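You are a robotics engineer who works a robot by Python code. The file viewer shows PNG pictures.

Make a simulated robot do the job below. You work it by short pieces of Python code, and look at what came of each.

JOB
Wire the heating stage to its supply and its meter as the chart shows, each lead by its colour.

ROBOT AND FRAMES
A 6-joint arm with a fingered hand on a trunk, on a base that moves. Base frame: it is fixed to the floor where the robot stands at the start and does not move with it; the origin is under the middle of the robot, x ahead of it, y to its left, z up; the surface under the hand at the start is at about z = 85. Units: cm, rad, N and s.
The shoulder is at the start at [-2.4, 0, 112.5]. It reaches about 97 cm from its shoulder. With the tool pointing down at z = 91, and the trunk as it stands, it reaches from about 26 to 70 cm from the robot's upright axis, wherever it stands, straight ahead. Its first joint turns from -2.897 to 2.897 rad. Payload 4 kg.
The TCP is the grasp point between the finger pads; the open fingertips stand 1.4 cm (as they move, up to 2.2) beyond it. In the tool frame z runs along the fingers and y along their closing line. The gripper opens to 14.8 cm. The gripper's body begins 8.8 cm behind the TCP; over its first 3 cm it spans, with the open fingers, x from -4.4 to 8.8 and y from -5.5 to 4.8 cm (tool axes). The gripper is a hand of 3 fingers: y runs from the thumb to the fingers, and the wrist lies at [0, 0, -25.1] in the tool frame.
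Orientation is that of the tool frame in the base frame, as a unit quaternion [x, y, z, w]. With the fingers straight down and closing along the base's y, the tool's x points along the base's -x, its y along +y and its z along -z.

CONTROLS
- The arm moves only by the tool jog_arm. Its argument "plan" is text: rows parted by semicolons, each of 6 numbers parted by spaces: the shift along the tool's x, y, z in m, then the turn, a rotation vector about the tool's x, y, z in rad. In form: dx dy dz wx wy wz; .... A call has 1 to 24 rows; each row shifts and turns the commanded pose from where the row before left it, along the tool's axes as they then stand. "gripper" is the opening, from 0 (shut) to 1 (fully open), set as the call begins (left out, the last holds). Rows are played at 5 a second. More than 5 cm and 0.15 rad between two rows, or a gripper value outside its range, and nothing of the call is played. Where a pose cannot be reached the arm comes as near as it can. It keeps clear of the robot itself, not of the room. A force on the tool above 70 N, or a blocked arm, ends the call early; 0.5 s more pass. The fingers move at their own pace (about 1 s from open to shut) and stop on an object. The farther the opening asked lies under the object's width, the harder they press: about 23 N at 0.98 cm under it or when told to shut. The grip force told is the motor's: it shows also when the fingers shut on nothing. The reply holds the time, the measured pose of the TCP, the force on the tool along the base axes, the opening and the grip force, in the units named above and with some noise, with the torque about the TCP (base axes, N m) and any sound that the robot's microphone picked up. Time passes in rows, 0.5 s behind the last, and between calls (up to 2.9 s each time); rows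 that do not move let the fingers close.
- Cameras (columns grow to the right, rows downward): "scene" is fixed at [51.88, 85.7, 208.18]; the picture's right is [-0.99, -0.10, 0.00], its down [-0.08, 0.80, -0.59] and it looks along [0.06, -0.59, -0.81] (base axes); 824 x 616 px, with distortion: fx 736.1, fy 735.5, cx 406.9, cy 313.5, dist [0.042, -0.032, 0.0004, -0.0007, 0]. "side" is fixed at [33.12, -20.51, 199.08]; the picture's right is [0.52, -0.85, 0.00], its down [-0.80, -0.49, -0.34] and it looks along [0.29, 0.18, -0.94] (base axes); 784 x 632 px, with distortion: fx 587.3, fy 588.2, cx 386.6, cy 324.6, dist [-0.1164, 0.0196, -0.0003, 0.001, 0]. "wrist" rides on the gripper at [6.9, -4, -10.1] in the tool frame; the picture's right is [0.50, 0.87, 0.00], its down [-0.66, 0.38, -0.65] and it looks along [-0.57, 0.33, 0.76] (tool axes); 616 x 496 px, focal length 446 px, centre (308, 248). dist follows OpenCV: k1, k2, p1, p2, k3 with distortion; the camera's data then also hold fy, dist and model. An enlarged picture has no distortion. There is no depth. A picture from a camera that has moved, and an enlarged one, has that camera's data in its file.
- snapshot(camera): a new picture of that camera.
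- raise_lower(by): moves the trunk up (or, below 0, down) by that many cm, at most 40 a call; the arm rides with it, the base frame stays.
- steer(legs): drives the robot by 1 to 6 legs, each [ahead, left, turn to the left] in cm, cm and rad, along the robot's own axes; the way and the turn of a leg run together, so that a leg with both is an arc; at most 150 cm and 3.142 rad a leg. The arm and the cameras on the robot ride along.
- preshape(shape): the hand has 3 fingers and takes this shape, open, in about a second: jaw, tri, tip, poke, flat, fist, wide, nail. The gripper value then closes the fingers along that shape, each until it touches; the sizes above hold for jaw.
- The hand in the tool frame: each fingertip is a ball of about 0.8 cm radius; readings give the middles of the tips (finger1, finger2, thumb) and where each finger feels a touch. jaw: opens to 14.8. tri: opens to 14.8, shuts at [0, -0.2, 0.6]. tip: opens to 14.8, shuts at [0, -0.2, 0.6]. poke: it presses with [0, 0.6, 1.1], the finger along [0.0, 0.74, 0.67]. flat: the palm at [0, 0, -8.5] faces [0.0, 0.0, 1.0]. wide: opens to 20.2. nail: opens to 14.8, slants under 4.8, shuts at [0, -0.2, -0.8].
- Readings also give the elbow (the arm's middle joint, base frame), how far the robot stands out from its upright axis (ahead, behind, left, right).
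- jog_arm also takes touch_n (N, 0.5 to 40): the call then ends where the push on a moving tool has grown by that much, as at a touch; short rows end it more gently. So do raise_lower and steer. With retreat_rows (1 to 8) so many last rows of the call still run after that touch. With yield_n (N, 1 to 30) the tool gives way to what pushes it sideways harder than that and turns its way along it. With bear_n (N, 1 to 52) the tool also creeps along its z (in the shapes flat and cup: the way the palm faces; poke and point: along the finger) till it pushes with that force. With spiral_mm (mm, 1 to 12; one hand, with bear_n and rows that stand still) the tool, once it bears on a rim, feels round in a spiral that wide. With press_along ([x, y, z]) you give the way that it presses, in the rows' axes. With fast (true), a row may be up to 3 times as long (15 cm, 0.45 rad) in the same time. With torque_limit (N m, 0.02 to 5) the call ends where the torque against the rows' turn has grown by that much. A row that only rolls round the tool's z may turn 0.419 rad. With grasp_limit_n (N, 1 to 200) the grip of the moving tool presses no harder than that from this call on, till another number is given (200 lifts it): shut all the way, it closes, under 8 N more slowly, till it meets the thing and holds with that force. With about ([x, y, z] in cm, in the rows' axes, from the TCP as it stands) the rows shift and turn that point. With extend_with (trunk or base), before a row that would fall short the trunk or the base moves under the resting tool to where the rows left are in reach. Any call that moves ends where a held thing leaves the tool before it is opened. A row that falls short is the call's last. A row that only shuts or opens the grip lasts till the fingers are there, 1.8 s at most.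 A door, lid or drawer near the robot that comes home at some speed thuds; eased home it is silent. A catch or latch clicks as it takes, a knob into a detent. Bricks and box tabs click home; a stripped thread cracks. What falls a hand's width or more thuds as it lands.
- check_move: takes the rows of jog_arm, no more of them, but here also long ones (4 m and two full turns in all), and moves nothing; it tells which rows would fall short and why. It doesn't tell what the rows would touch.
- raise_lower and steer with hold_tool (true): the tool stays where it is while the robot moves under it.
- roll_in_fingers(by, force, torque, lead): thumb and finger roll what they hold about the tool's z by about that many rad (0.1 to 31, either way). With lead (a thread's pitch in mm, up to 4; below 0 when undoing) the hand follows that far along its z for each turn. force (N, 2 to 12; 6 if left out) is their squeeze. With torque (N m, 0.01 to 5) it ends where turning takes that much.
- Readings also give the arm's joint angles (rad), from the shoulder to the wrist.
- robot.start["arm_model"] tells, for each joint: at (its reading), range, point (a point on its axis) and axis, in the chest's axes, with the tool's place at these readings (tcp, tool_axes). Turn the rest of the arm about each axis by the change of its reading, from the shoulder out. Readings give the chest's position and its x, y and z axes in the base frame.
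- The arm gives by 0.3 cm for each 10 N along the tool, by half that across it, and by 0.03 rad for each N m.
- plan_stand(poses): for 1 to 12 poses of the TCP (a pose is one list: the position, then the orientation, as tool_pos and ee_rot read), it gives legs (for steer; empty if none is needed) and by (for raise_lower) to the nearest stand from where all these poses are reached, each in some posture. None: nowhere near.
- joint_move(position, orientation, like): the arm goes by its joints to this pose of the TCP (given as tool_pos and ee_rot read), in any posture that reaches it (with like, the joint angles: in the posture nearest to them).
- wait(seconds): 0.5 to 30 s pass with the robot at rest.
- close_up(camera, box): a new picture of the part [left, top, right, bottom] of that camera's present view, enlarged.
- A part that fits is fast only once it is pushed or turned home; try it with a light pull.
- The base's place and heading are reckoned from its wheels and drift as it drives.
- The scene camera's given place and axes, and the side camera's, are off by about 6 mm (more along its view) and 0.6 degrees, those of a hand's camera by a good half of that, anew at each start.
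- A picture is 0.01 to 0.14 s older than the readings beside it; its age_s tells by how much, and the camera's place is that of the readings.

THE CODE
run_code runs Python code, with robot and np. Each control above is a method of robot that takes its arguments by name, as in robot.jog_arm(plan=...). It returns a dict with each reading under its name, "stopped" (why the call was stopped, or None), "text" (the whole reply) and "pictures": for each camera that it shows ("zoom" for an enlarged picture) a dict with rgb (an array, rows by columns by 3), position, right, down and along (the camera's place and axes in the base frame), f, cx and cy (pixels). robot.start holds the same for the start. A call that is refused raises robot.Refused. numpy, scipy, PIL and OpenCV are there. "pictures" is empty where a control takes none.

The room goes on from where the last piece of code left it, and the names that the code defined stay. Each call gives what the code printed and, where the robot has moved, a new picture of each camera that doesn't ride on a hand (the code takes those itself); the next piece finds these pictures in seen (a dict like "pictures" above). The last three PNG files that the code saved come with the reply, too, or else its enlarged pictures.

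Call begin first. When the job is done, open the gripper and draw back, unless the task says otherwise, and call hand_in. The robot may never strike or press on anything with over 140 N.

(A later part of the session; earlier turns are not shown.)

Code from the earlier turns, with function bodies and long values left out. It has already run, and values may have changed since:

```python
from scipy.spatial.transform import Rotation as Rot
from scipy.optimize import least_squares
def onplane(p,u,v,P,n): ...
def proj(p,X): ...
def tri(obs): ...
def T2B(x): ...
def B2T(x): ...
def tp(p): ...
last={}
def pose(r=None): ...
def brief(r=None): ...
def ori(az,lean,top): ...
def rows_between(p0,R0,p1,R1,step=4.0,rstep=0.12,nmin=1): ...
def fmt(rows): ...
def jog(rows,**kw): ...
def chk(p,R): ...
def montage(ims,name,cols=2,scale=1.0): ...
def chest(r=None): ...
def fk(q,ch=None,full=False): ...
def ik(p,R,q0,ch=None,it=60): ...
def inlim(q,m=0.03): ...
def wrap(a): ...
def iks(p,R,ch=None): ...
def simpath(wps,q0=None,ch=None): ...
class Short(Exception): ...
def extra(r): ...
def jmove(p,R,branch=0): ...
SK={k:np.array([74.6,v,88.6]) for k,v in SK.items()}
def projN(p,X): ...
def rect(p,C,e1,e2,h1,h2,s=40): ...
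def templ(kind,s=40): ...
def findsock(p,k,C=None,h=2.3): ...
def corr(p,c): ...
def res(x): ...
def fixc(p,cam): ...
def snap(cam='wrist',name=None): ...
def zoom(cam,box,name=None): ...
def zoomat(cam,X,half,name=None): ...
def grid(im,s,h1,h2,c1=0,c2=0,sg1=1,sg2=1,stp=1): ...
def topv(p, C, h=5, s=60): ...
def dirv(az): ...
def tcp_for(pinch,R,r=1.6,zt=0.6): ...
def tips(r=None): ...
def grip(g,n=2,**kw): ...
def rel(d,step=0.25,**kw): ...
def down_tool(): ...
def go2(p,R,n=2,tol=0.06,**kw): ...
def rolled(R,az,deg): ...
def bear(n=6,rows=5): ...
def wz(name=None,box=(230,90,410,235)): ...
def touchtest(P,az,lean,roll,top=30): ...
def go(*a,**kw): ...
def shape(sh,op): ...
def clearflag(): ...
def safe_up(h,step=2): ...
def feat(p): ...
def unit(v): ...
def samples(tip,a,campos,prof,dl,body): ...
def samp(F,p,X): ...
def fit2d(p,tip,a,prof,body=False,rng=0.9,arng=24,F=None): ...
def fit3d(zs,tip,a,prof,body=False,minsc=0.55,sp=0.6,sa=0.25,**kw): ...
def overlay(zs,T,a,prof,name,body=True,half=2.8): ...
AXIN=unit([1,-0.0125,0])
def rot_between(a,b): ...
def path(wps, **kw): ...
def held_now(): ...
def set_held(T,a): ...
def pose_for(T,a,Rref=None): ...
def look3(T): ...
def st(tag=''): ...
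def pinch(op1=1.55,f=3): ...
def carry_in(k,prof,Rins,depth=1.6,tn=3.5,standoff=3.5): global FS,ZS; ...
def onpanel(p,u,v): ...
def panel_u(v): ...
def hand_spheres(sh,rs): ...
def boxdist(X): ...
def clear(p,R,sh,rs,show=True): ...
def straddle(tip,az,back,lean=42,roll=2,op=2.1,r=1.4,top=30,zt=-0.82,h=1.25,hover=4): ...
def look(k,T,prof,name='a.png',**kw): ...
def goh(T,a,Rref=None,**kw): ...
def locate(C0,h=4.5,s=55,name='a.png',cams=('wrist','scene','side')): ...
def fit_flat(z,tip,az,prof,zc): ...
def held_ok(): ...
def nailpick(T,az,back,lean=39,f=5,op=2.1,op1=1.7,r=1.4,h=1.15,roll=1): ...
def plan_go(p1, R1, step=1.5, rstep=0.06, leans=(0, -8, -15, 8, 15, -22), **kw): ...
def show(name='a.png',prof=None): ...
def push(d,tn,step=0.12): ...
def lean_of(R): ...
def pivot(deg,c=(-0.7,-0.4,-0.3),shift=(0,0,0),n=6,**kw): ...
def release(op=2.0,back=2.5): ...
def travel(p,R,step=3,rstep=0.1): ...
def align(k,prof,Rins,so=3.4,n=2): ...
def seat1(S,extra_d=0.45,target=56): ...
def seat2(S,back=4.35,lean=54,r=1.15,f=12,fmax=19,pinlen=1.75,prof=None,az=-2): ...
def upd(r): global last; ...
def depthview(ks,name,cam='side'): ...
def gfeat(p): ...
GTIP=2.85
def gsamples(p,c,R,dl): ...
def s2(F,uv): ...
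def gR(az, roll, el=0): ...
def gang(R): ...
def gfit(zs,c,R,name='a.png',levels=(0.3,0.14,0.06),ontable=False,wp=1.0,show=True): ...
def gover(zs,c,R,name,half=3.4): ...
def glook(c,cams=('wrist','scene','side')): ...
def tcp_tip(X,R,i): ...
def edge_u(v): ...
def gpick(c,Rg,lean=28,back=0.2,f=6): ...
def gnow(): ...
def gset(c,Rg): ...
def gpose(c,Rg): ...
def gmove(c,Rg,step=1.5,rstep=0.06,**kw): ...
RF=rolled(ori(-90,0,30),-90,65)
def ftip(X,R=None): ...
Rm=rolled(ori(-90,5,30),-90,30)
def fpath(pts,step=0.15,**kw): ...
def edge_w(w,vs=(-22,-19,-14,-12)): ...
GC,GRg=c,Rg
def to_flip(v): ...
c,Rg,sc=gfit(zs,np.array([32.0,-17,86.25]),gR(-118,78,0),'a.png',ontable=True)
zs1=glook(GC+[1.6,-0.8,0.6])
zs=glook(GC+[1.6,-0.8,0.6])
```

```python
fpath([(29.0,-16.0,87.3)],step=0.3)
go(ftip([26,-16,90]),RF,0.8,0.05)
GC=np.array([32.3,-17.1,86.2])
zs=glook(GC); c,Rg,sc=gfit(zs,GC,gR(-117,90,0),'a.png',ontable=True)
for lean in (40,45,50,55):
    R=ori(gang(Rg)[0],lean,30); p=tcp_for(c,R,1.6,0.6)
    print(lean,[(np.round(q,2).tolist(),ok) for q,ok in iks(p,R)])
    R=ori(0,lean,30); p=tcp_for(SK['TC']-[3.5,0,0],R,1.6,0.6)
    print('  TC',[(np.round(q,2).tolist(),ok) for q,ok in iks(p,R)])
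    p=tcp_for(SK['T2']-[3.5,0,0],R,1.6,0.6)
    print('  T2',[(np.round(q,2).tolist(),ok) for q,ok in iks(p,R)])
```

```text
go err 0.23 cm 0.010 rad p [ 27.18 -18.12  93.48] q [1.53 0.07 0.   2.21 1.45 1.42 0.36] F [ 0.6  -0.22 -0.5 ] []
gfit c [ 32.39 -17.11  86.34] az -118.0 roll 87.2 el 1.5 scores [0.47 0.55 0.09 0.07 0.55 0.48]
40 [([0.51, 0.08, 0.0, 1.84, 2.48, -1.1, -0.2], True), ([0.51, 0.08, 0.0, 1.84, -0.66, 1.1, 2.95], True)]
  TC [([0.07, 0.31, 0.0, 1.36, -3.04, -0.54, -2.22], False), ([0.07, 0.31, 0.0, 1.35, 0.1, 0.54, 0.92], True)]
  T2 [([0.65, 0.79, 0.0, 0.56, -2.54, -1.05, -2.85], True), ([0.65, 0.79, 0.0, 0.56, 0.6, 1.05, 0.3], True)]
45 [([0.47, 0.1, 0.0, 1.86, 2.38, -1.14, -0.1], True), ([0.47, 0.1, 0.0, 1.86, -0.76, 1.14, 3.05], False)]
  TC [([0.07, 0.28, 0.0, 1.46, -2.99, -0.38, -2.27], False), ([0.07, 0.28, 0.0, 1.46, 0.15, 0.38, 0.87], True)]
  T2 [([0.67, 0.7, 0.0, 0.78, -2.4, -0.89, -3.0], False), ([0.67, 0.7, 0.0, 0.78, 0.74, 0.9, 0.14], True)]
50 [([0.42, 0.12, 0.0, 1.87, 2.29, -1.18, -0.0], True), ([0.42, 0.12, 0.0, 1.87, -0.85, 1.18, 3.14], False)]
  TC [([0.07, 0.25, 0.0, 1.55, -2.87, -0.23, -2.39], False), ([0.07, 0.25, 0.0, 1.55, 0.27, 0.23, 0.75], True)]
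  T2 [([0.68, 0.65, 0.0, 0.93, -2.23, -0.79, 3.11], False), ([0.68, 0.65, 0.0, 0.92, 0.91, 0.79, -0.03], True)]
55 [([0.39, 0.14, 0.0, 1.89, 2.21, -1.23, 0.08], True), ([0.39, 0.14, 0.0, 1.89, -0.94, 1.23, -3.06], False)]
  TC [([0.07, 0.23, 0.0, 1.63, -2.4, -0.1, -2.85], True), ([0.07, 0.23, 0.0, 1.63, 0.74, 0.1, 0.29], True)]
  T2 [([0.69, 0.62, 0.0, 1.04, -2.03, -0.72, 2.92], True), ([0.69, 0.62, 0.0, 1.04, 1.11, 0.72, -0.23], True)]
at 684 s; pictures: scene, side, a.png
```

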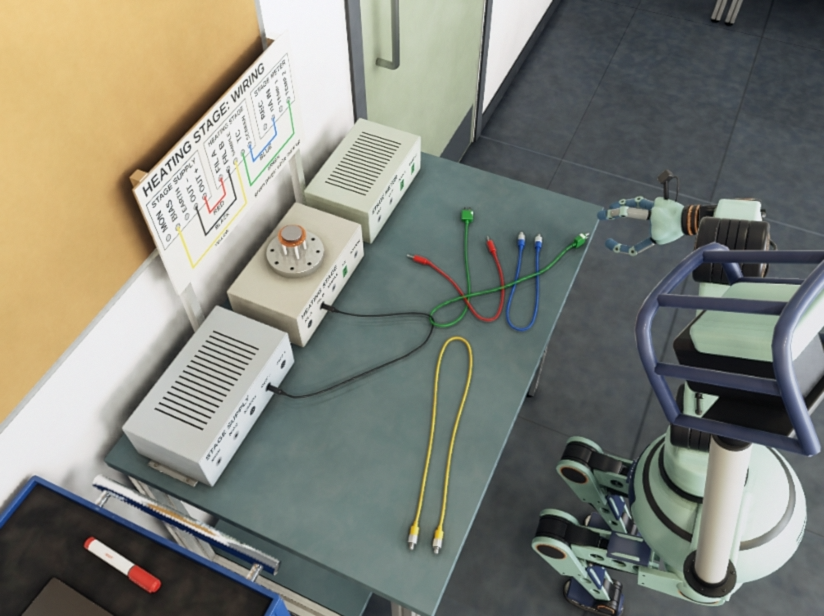

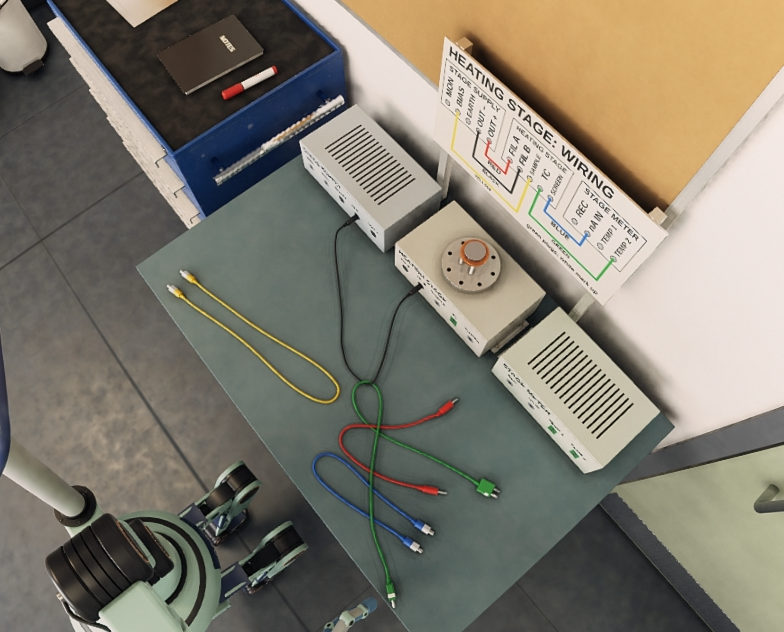

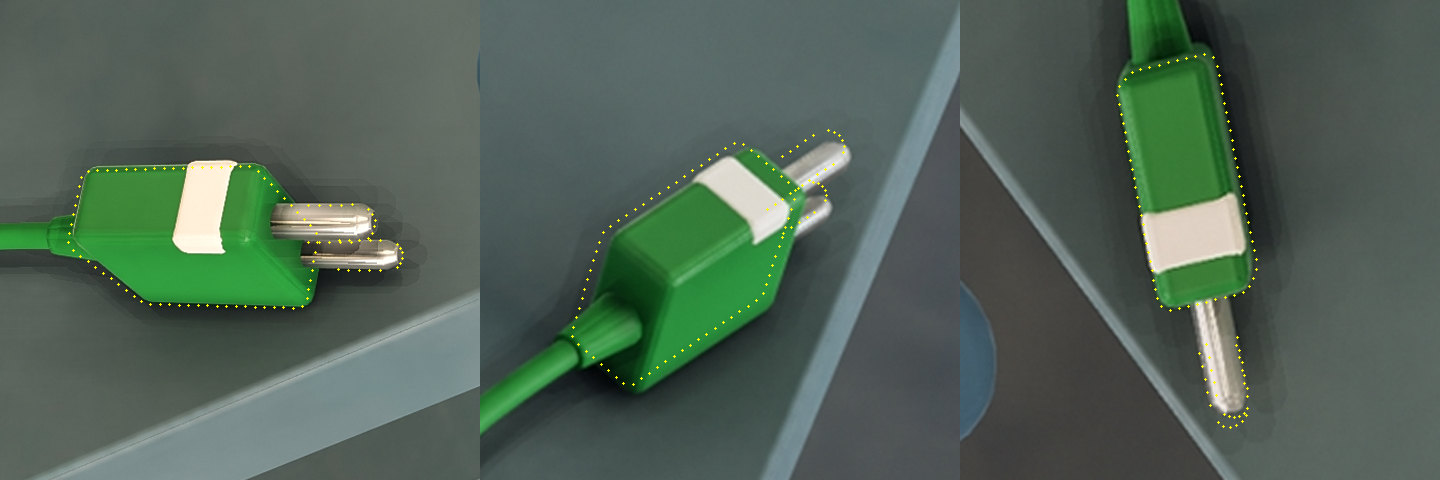

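```python
GC=np.array([32.33,-17.13,86.2]); GRg=gR(-118,90,0)
RG=ori(-113,44,30)
P=GC+GRg@np.array([-0.6,0.45,0])
wps=[(ftip([26,-15.5,93],Rm),Rm),(tcp_for(P+[0,0,8],ori(-108,25,30),1.6,0.6),ori(-108,25,30)),(tcp_for(P+[0,0,4.5],RG,1.6,0.6),RG),(tcp_for(P,RG,1.6,0.6),RG)]
ok,qs=simpath(wps); print(ok,np.round(qs[::6],2),np.round(qs[-1],2))
if ok:
    for p,R in wps[:3]: go(p,R,1.5,0.07)
    print(tips())
    zs=glook(GC); c,Rg,sc=gfit(zs,GC,GRg,'a.png',ontable=True)
```

```text
False [[ 1.53  0.07  0.    2.21  1.45  1.42  0.36]
 [ 1.48 -0.03  0.    2.14  1.3   1.29  0.55]
 [ 1.41 -0.09  0.    2.06  1.11  1.18  0.77]
 [ 1.31 -0.12  0.    1.96  0.87  1.12  1.01]
 [ 1.18 -0.15  0.    1.91  0.63  1.03  1.3 ]
 [ 1.03 -0.16  0.    1.86  0.34  0.98  1.64]
 [ 0.87 -0.13  0.    1.79  0.04  1.01  1.99]
 [ 0.73 -0.06  0.    1.7  -0.21  1.12  2.28]
 [ 0.61 -0.04  0.    1.74 -0.44  1.14  2.55]
 [ 0.49 -0.01  0.    1.82 -0.69  1.15  2.84]] [ 0.46  0.05  0.    1.9  -0.77  1.08  2.99]
at 684 s; pictures: none, as the robot has not moved
```

```python
RG=ori(-112.5,42,30)
wps=[(ftip([26,-15.5,93],Rm),Rm),(tcp_for(P+[0,0,8],ori(-108,25,30),1.6,0.6),ori(-108,25,30)),(tcp_for(P+[0,0,4.5],RG,1.6,0.6),RG),(tcp_for(P,RG,1.6,0.6),RG)]
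ok,qs=simpath(wps); print(ok,np.round(qs[-1],2))
if ok:
    for p,R in wps[:3]: go(p,R,1.5,0.07)
    print(tips())
    zs=glook(GC); c,Rg,sc=gfit(zs,GC,GRg,'a.png',ontable=True)
```

```text
True [ 0.48  0.04  0.    1.9  -0.73  1.06  2.94]
go err 0.20 cm 0.009 rad p [ 28.61 -17.65  95.42] q [ 1.27 -0.12  0.    1.92  0.78  1.11  1.11] F [ 0.66 -0.41 -0.8 ] []
go err 0.04 cm 0.006 rad p [ 32.46 -17.08  95.56] q [ 0.7  -0.04  0.    1.67 -0.27  1.18  2.35] F [ 0.41 -0.6  -0.8 ] []
go err 0.07 cm 0.005 rad p [ 32.55 -16.77  92.2 ] q [ 0.5   0.    0.    1.81 -0.69  1.15  2.83] F [-0.38 -0.13 -0.8 ] []
[[ 31.25 -20.03  94.59]
 [ 29.61 -14.25  90.34]
 [ 36.47 -17.2   90.36]]
gfit c [ 32.27 -17.13  86.18] az -118.3 roll 88.4 el 0.2 scores [ 0.57  0.21  0.32  0.28  0.   -0.02]
at 691 s; pictures: scene, side, a.png
```

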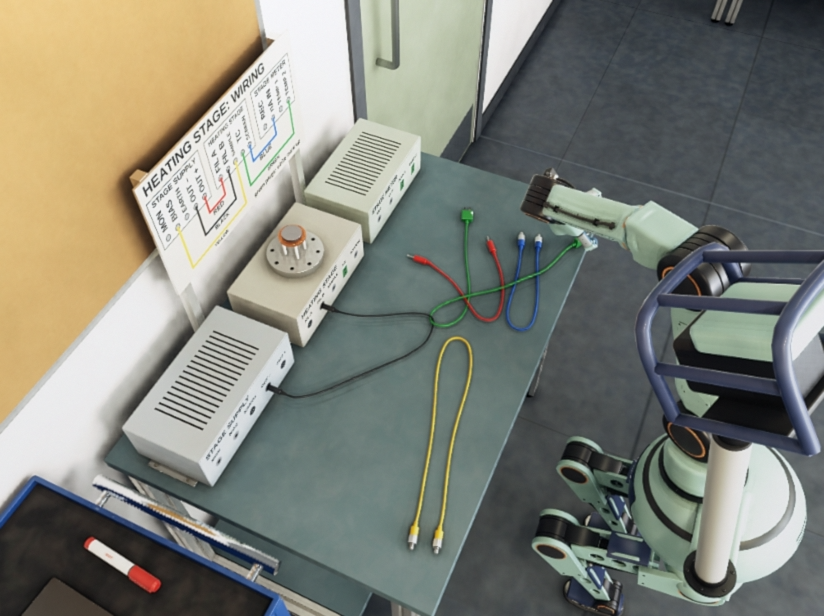

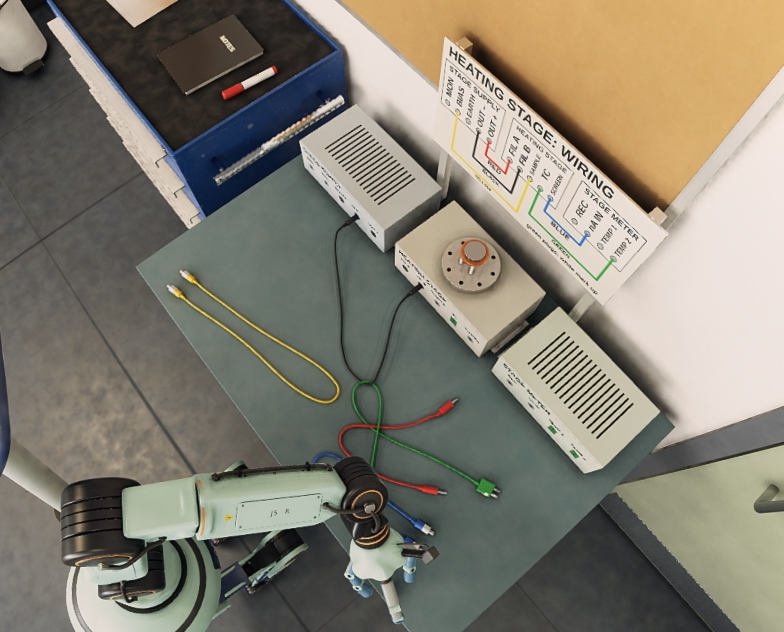

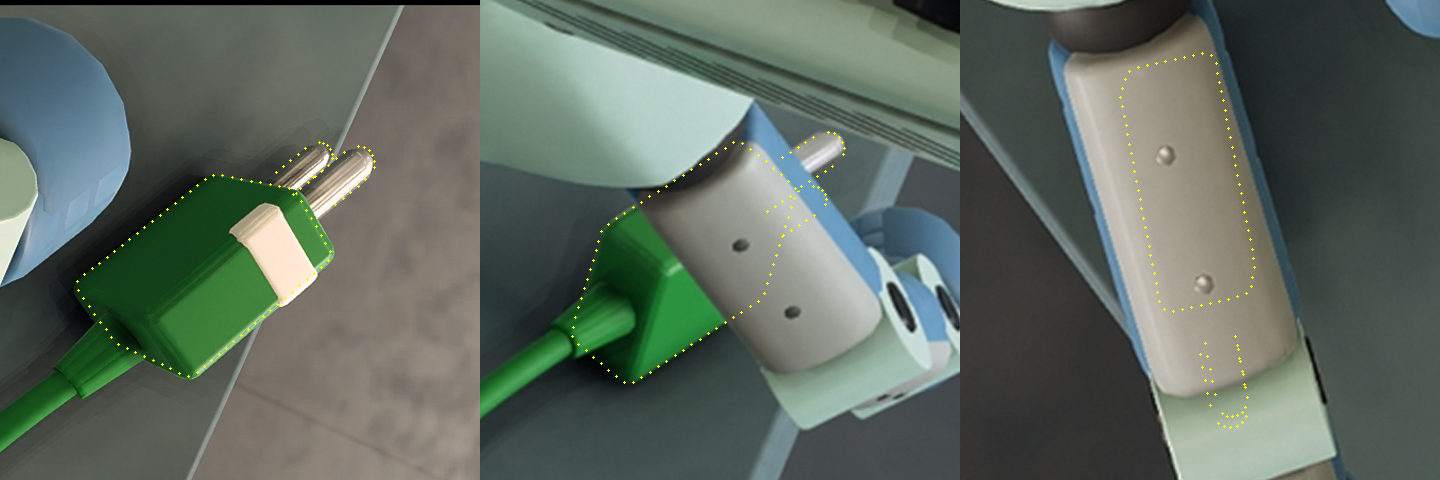

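```python
GC=np.array([32.29,-17.13,86.2]); P=GC+GRg@np.array([-0.6,0.45,0])
grip(3.4/14.8,2,grasp_limit_n=8)
go(tcp_for(P+[0,0,2.2],RG,1.6,0.6),RG,0.6,0.03)
t=tips(); print(GRg.T@((t[1]+t[2])/2-GC))
go(tcp_for(P,RG,1.6,0.6),RG,0.25,0.03,touch_n=2.5)
t=tips(); print([np.round(GRg.T@(x-GC),2) for x in t])
zs=glook(GC); montage(zs,'b.png',cols=3,scale=0.7)
```

```text
grip 3.34 0.0 [[2.1, 1.23, 0.59], [-2.09, 1.16, 0.61], [0.13, -2.51, 0.6]] F [-0.07 -0.    0.01] []
go err 0.16 cm 0.002 rad p [ 32.35 -16.71  89.86] q [ 0.49  0.02  0.    1.86 -0.7   1.1   2.88] F [ 0.73 -0.6  -0.8 ] []
[-0.86  2.44  0.16]
go err 0.13 cm 0.007 rad p [ 32.6  -16.71  87.6 ] q [ 0.48  0.05  0.    1.89 -0.73  1.06  2.95] F [ 0.35 -0.41  0.2 ] []
[array([ 1.67,  2.6 , -0.27]), array([-0.76,  0.16,  2.13]), array([-1.17,  0.19, -2.27])]
at 696 s; pictures: scene, side, b.png
```

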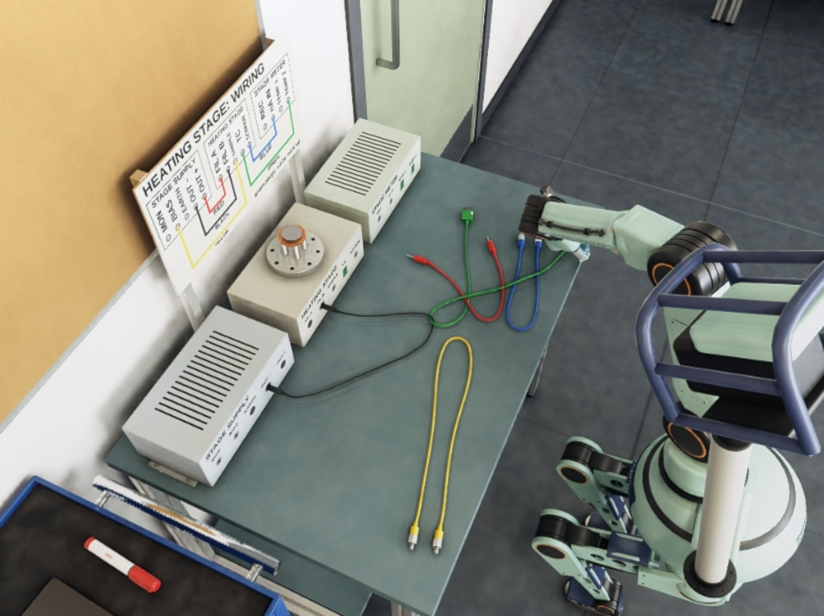

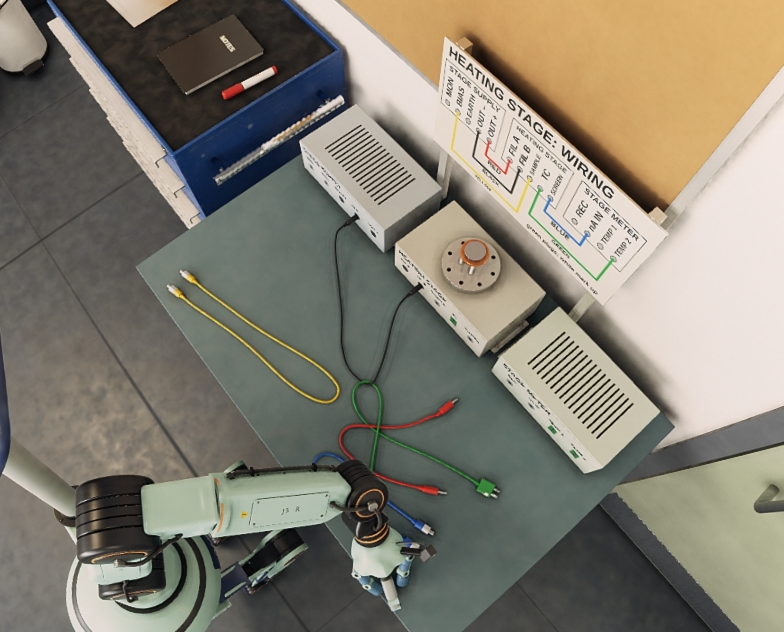

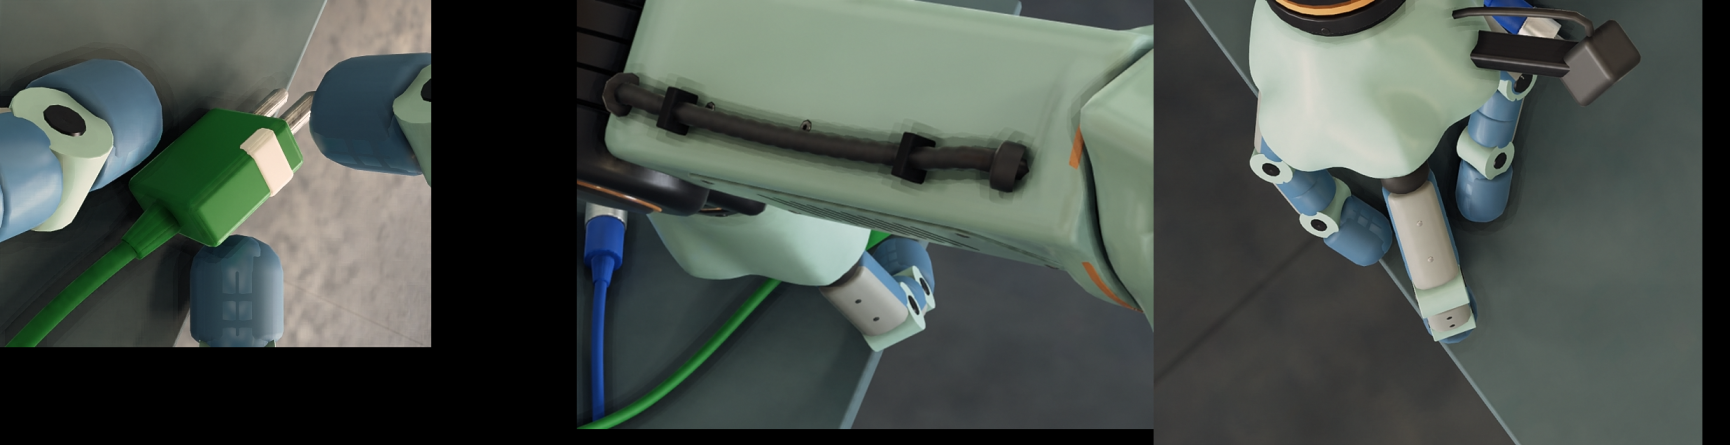

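```python
grip(2.2/14.8,2)
grip(1.3/14.8,3)
t=tips(); print([np.round(GRg.T@(x-GC),2) for x in t])
zs=glook(GC); montage(zs,'b.png',cols=3,scale=0.7)
```

```text
grip 2.19 0.0 [[1.63, 1.05, 0.65], [-1.62, 1.06, 0.52], [-0.06, -1.92, 0.54]] F [ 0.07  0.14 -0.05] []
grip 1.46 3.5 [[1.23, 0.71, 0.5], [-1.13, 0.73, 0.44], [0.01, -1.42, 0.55]] F [-0.03  0.12  0.53] ['touch: [[0.89, 0.39, 1.12], [-0.89, 0.33, 0.43], [-0.35, -0.92, 0.47]]']
[array([ 0.89,  2.02, -0.21]), array([-0.53,  0.69,  1.13]), array([-0.76,  0.56, -1.29])]
at 698 s; pictures: scene, side, b.png
```

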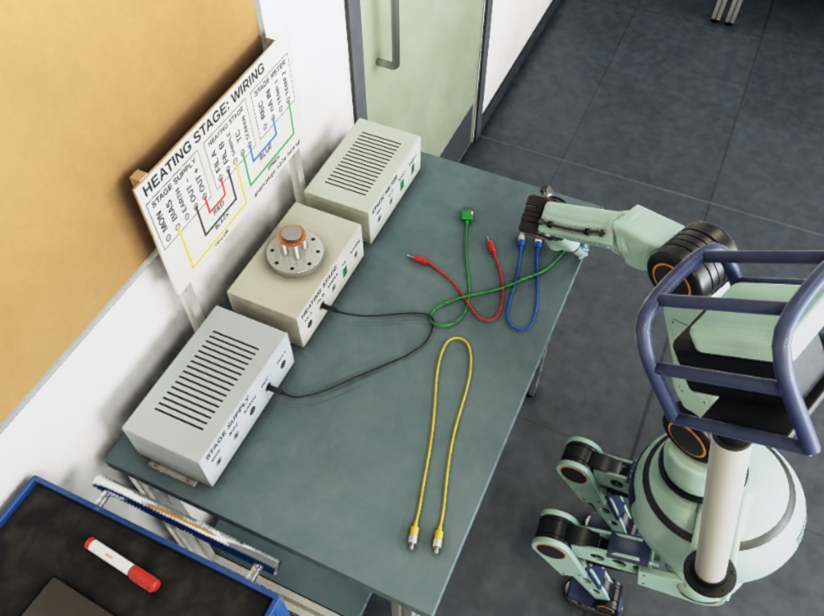

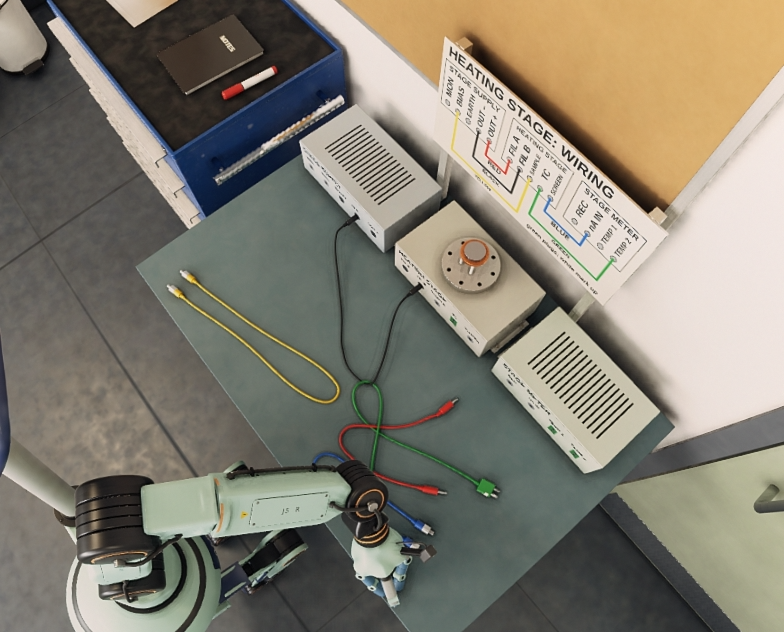

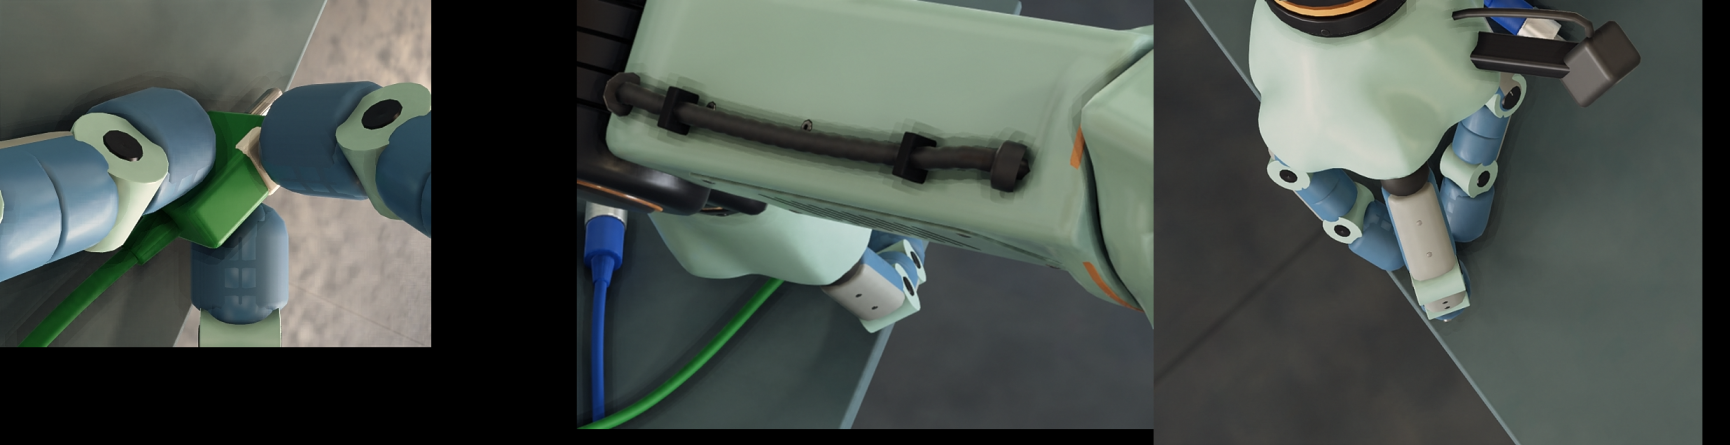

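```python
gset(GC,GRg)
grip(0.95/14.8,2)
p,R=pose(); go(p+[0,0,2.5],R,0.4,0.03)
print(last['opening'],last['finger_force'],last['fingertips'])
c,Rg=gnow(); zs=glook(c); c,Rg,sc=gfit(zs[:1],c,Rg,'a.png'); w=snap('wrist','c.png')
```

```text
grip 1.36 7.5 [[1.21, 0.61, 0.53], [-1.13, 0.73, 0.44], [0.0, -1.25, 0.51]] F [-0.15 -0.18  0.75] ['touch: [[1.0, 0.34, 1.15], [-0.88, 0.18, 0.53], [-0.26, -0.83, 0.45]]']
go err 0.08 cm 0.004 rad p [ 32.58 -16.81  90.18] q [ 0.49  0.02  0.    1.85 -0.71  1.1   2.89] F [-0.41 -0.35  0.  ] ['touch: [-, [-0.8, 0.07, 0.45], [-0.21, -0.91, 0.41]]']
1.24 3.2 [[0.81, 0.54, 0.44], [-1.16, 0.58, 0.48], [0.0, -1.25, 0.51]]
gfit c [ 32.33 -16.87  88.23] az -92.9 roll 118.4 el -5.5 scores [0.27 0.26]
at 700 s; pictures: scene, side, a.png, c.png
```

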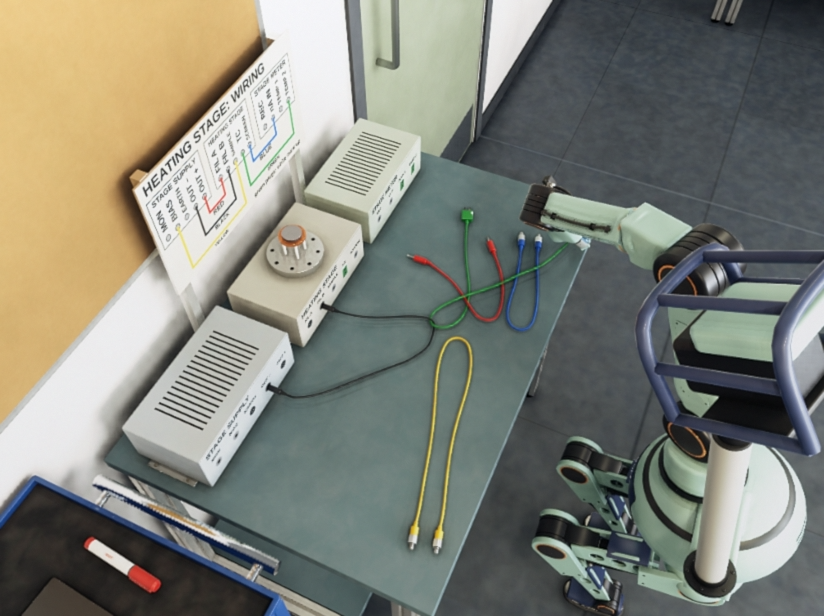

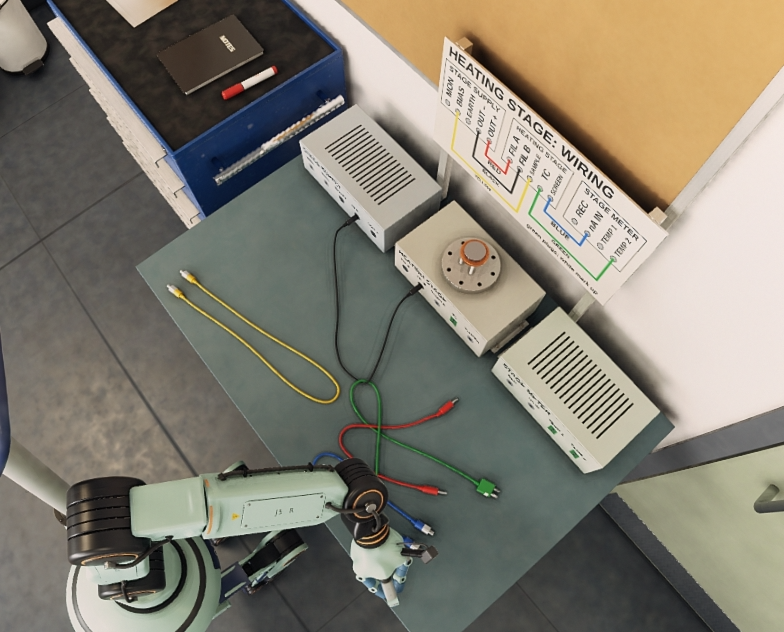

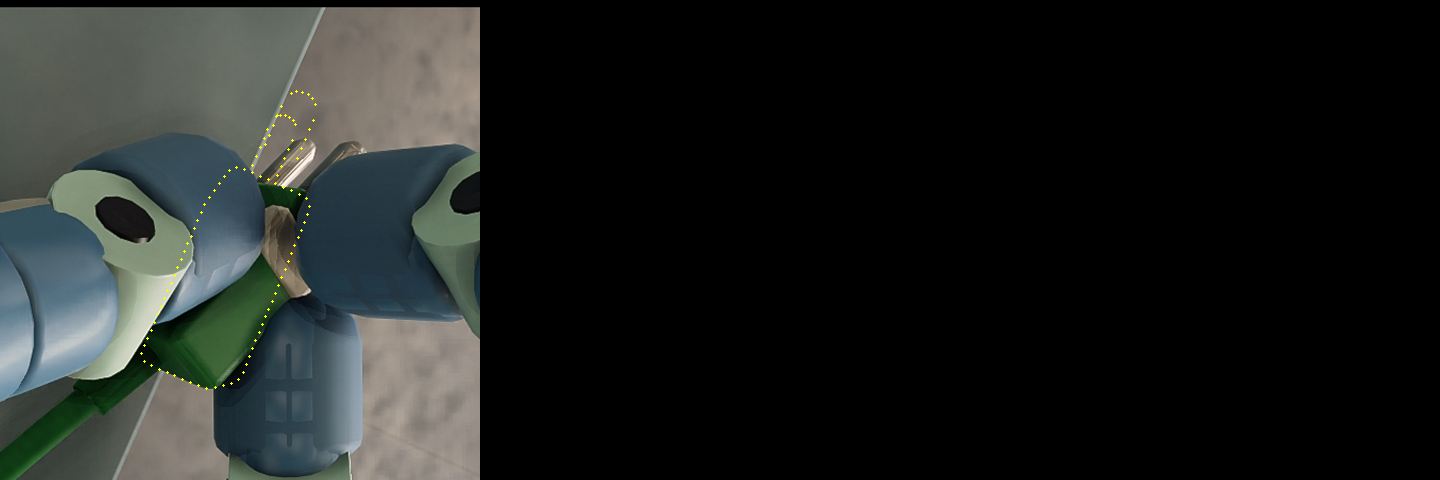

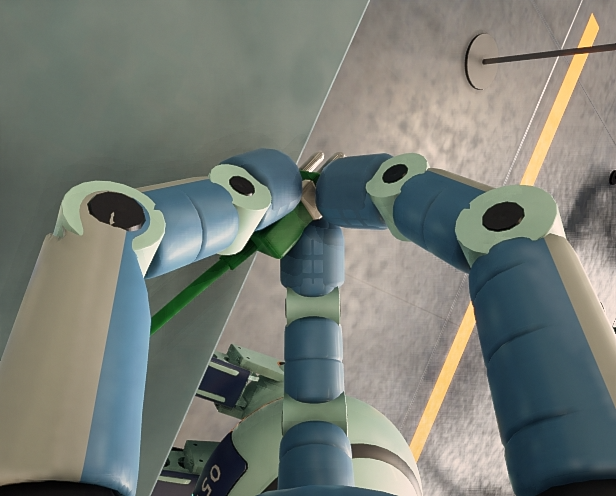

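```python
S=SK['TC']
def pp(P,az,lean): 
    R=ori(az,lean,30); return (tcp_for(np.array(P,float),R,1.4,0.6),R)
wps=[pp([35,-13,94],-103,42),pp([46,-3,97],-65,42),pp([58,8,95],-25,45),pp([65,13.5,91.5],0,48),pp([68.5,13.5,89.6],0,50)]
ok,qs=simpath(wps); print(ok,np.round(qs[-1],2),np.round(np.abs(np.diff(qs,axis=0)).max(0),2), qs[:,5].min())
assert ok
path([(p,R,2.5,0.1) for p,R in wps[:3]])
path([(p,R,1.5,0.08) for p,R in wps[3:]])
print(last['opening'],last['finger_force'],last['fingertips'])
c,Rg=gnow(); zs=glook(c); montage(zs,'b.png',cols=3,scale=0.8); print(c,gang(Rg))
```

```text
True [0.07 0.18 0.   1.65 0.32 0.21 0.7 ] [0.02 0.03 0.   0.02 0.1  0.03 0.12] 0.20953048827743823
1.16 2.9 [[0.92, 0.39, 0.43], [-1.16, 0.58, 0.48], [0.0, -1.25, 0.51]]
[69.38 13.41 89.06] (np.float64(-5.576782915350943), np.float64(89.88854583575552), np.float64(7.3506418773081466))
at 707 s; pictures: scene, side, b.png
```

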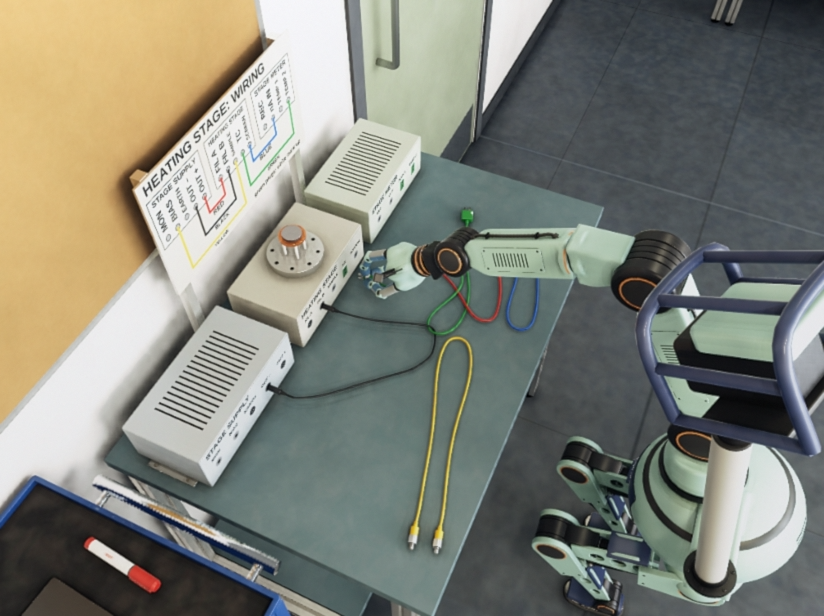

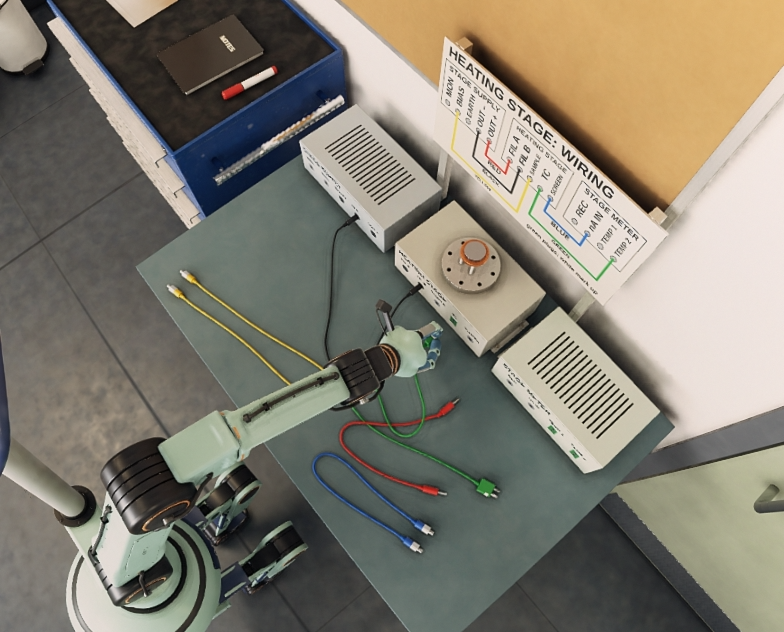

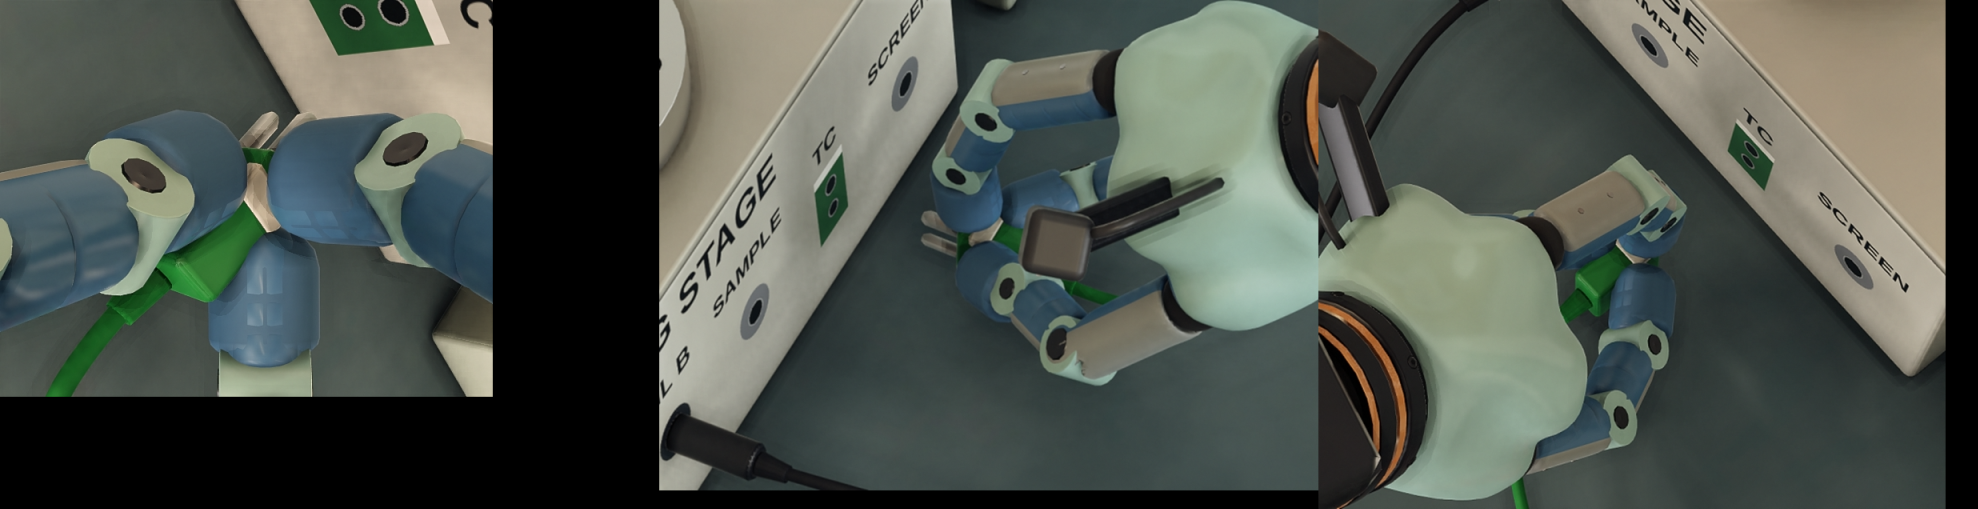

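```python
C=c+[0.7,0,-0.3]
zs=[zoomat('wrist',C,3.2,'a.png'),zoomat('scene',C,3.4,'b.png'),zoomat('side',C,3.4,'c.png')]
print([z['rgb'].shape for z in zs])
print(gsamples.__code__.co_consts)
```

```text
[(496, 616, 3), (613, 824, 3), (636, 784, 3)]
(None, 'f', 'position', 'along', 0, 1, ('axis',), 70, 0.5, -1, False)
at 707 s; pictures: a.png, b.png, c.png
```

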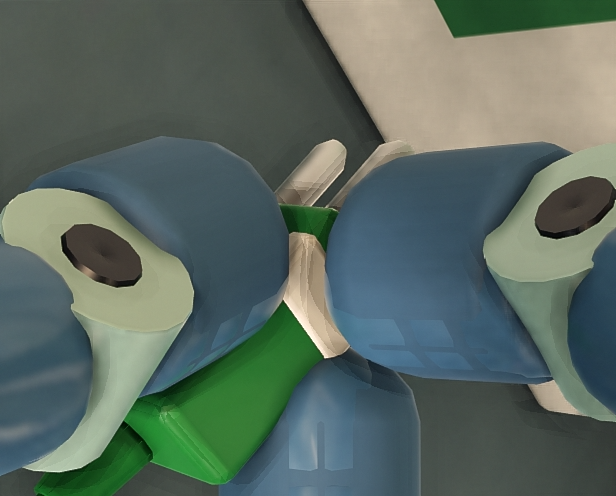

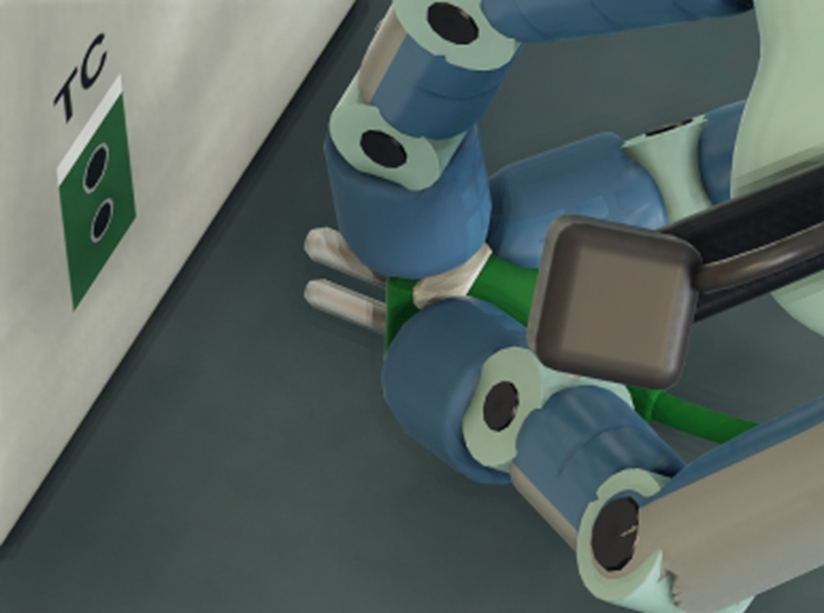

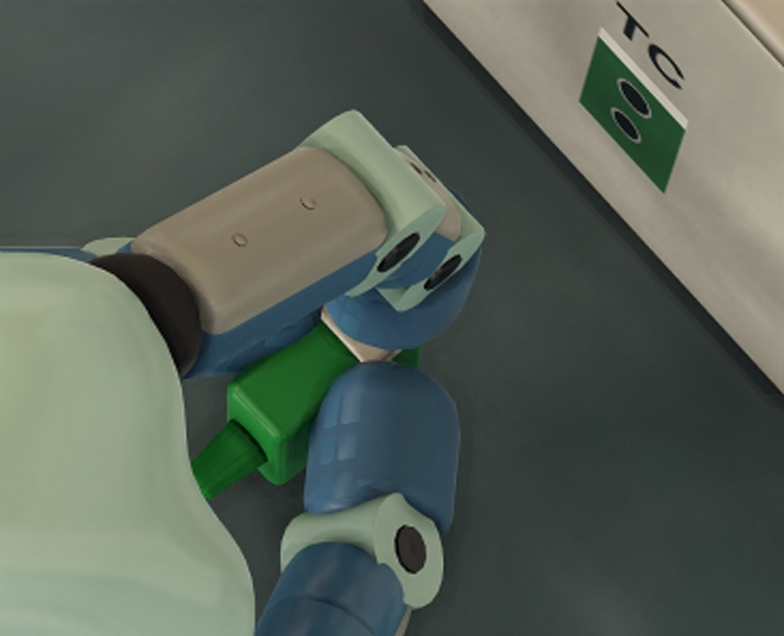

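```python
def mfit(obs,c0,R0,off=None,verbose=True):
    # obs: list of (picture, plug point, pixel, weight)
    def res(x):
        R=Rot.from_rotvec(x[3:]).as_matrix()@R0; c=c0+x[:3]; r=[]
        for z,X,px,wt in obs:
            W=c+R@np.array(X,float)
            if off is not None and id(z) in off: W=W+off[id(z)]
            d=np.linalg.norm(W-z['position']); r+=list((projN(z,W[None])[0]-px)*d/z['f']*wt)
        return np.array(r)
    s=least_squares(res,np.zeros(6)); R=Rot.from_rotvec(s.x[3:]).as_matrix()@R0; c=c0+s.x[:3]
    if verbose: print('c',np.round(c,2),'az,roll,el',np.round(gang(R),1),'res',np.round(s.fun,2))
    return c,R
W,Sc,Sd=zs
zw=zoomat('wrist',S,2.0,'a.png')
H=[S+[0,0,0.55],S-[0,0,0.55]]
for z in (zw,Sc,Sd): print(np.round(projN(z,np.array(H)),1))
obs=[(W,(2.75,-0.55,0),(335,147),1),(Sc,(2.8,-0.55,0),(308,291),1),(Sc,(2.8,0.55,0),(308,240),1),(W,(2.75,0.55,0),(402,150),0.5),
(W,(-1.31,1.16,-0.56),(160,408),1),(Sd,(-1.31,1.16,-0.56),(232,386),1),(W,(-1.31,1.16,0.56),(222,484),1),(Sd,(-1.31,1.16,0.56),(281,436),1),(Sd,(-1.31,-1.16,0.56),(280,484),1),
(W,(1.31,1.16,-0.56),(333,211),1),(Sc,(1.31,1.16,-0.56),(390,280),1),(Sc,(1.35,-0.55,0),(385,318),0.7)]
c1,R1=mfit(obs,c,Rg); gover(zs,c1,R1,'b.png')
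```

```text
[[375.7 238.5]
 [243.5 258. ]]
[[ 99.6 168.7]
 [105.6 220.5]]
[[634.  101.3]
 [625.6 128.5]]
c [68.87 13.44 88.42] az,roll,el [-1.2 88.9  5.2] res [ 0.15  0.02 -0.05  0.03 -0.02  0.04  0.07  0.02  0.06 -0.07 -0.06  0.01  0.06 -0.04 -0.02  0.15 -0.03  0.03  0.1  -0.01 -0.02  0.1   0.14  0.16]
at 707 s; pictures: a.png, b.png
```

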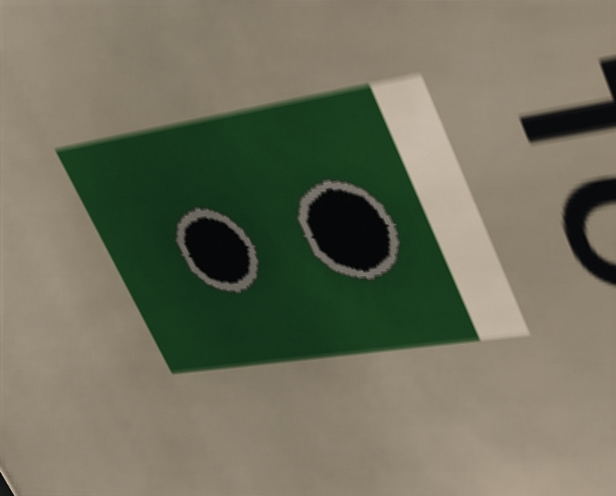

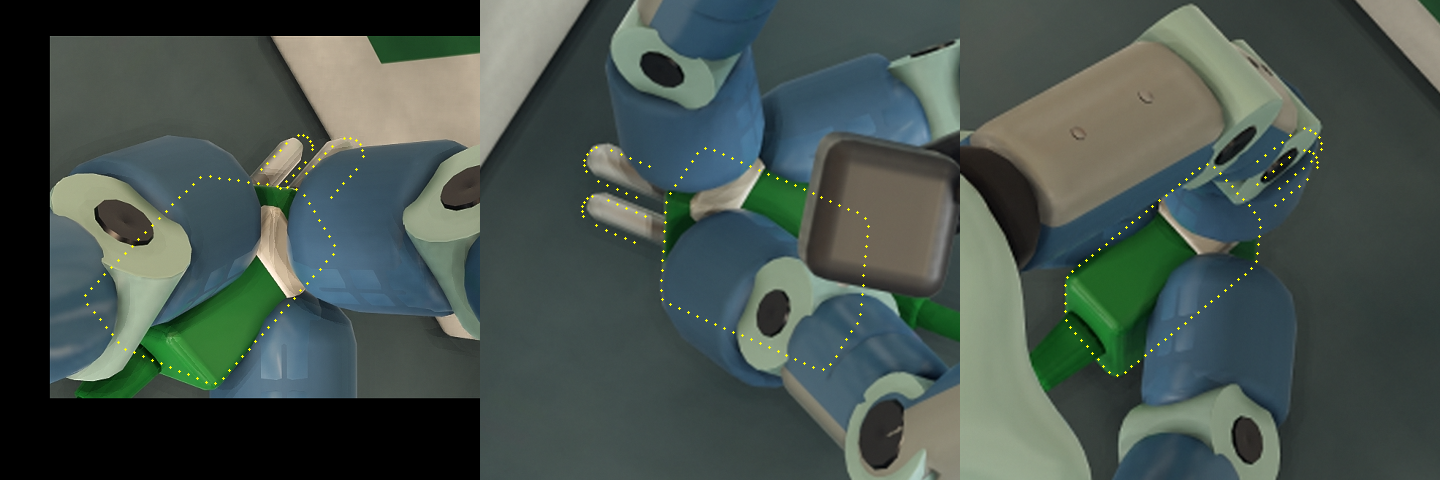

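```python
def camoff(z,Xs,pxs):
    o=[]
    for X,px in zip(Xs,pxs):
        d=(X-z['position'])@z['along']; q=projN(z,X[None])[0]
        o.append(((px[0]-q[0])*np.array(z['right'])+(px[1]-q[1])*np.array(z['down']))*d/z['f'])
    return np.mean(o,0)
oW=camoff(zw,H,[(349,229),(217,250)]); oSc=camoff(Sc,H,[(96,168),(102,221)]); oSd=camoff(Sd,H,[(633,98),(626,125)])
print(oW,oSc,oSd)
c1,R1=mfit(obs,c,Rg,{id(W):oW,id(Sc):oSc,id(Sd):oSd})
print([np.round(R1.T@(x-c1),2) for x in tips()])
print(last['text'])
```

```text
[-0.05  0.12 -0.12] [0.04 0.02 0.  ] [0.03 0.04 0.02]
c [68.82 13.4  88.6 ] az,roll,el [-0.1 89.2  4.3] res [ 0.03 -0.   -0.06 -0.03 -0.04 -0.02  0.01  0.    0.   -0.03 -0.05 -0.03  0.03 -0.01  0.01  0.1  -0.02  0.02  0.01 -0.03 -0.03  0.01  0.15  0.1 ]
[array([ 1.04,  2.22, -0.3 ]), array([-0.12,  1.  ,  0.93]), array([-0.04,  1.  , -1.24])]
t: 707.1
tool_pos: [69.47, -8.95, 90.42]
ee_rot: [0.903, 0.092, 0.382, 0.175]
force: [0.4, 0.4, -0.5]
wrist_torque: [-0.02, -0.01, 0.03]
opening: 1.16
finger_force: 2.9
shape: tip
fingertips: [[0.92, 0.39, 0.43], [-1.16, 0.58, 0.48], [0.0, -1.25, 0.51]]
touch: [-, [-0.74, 0.22, 0.58], [-0.23, -0.93, 0.48]]
joint angles: [0.077, 0.187, 0.0, 1.632, 0.297, 0.223, 0.719]
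elbow: [21.71, 9.64, 119.67]
joints allow a turn about the tool's z of: [2.269, -3.665]
trunk travel left (down, up): [-2.7, 29.0]
robot x, y, heading: [5.25, 15.77, -0.32]
stands out: [71.0, 31.1, 35.9, 26.0]
chest position: [1.11, 17.27, 87.94]
chest axes: [[0.9208, -0.3059, -0.2419], [0.3153, 0.949, 0.0], [0.2296, -0.0763, 0.9703]]
at 707 s; pictures: none, as the robot has not moved
```

```python
gset(c1,R1)
RT=gR(np.degrees(np.arctan2(AXIN[1],AXIN[0])),90,0)
def gat(d,dv=0,dz=0): return S+AXIN*(d-GTIP+0.05)+[0,dv,dz]
p,R=gpose(gat(-0.55),RT); go(p,R,0.6,0.04)
print(last['opening'],last['finger_force'])
c,Rg=gnow(); print(c+Rg[:,0]*2.8-S, np.round(gang(Rg),1))
C=S-[0.8,0,0]
zs=[zoomat('wrist',C,2.2,'a.png'),zoomat('scene',C,2.4,'b.png'),zoomat('side',C-[1,0,0],3.4,'c.png')]
```

```text
go err 0.25 cm 0.005 rad p [71.22 13.5  90.81] q [0.06 0.26 0.   1.45 0.09 0.39 0.93] F [ 0.16 -0.79 -0.1 ] ['touch: [-, [-0.82, 0.21, 0.52], [-0.16, -0.88, 0.49]]']
1.16 2.9
[-0.65 -0.2   0.1 ] [-0.6 90.2  0.2]
at 709 s; pictures: scene, side, a.png, b.png, c.png
```

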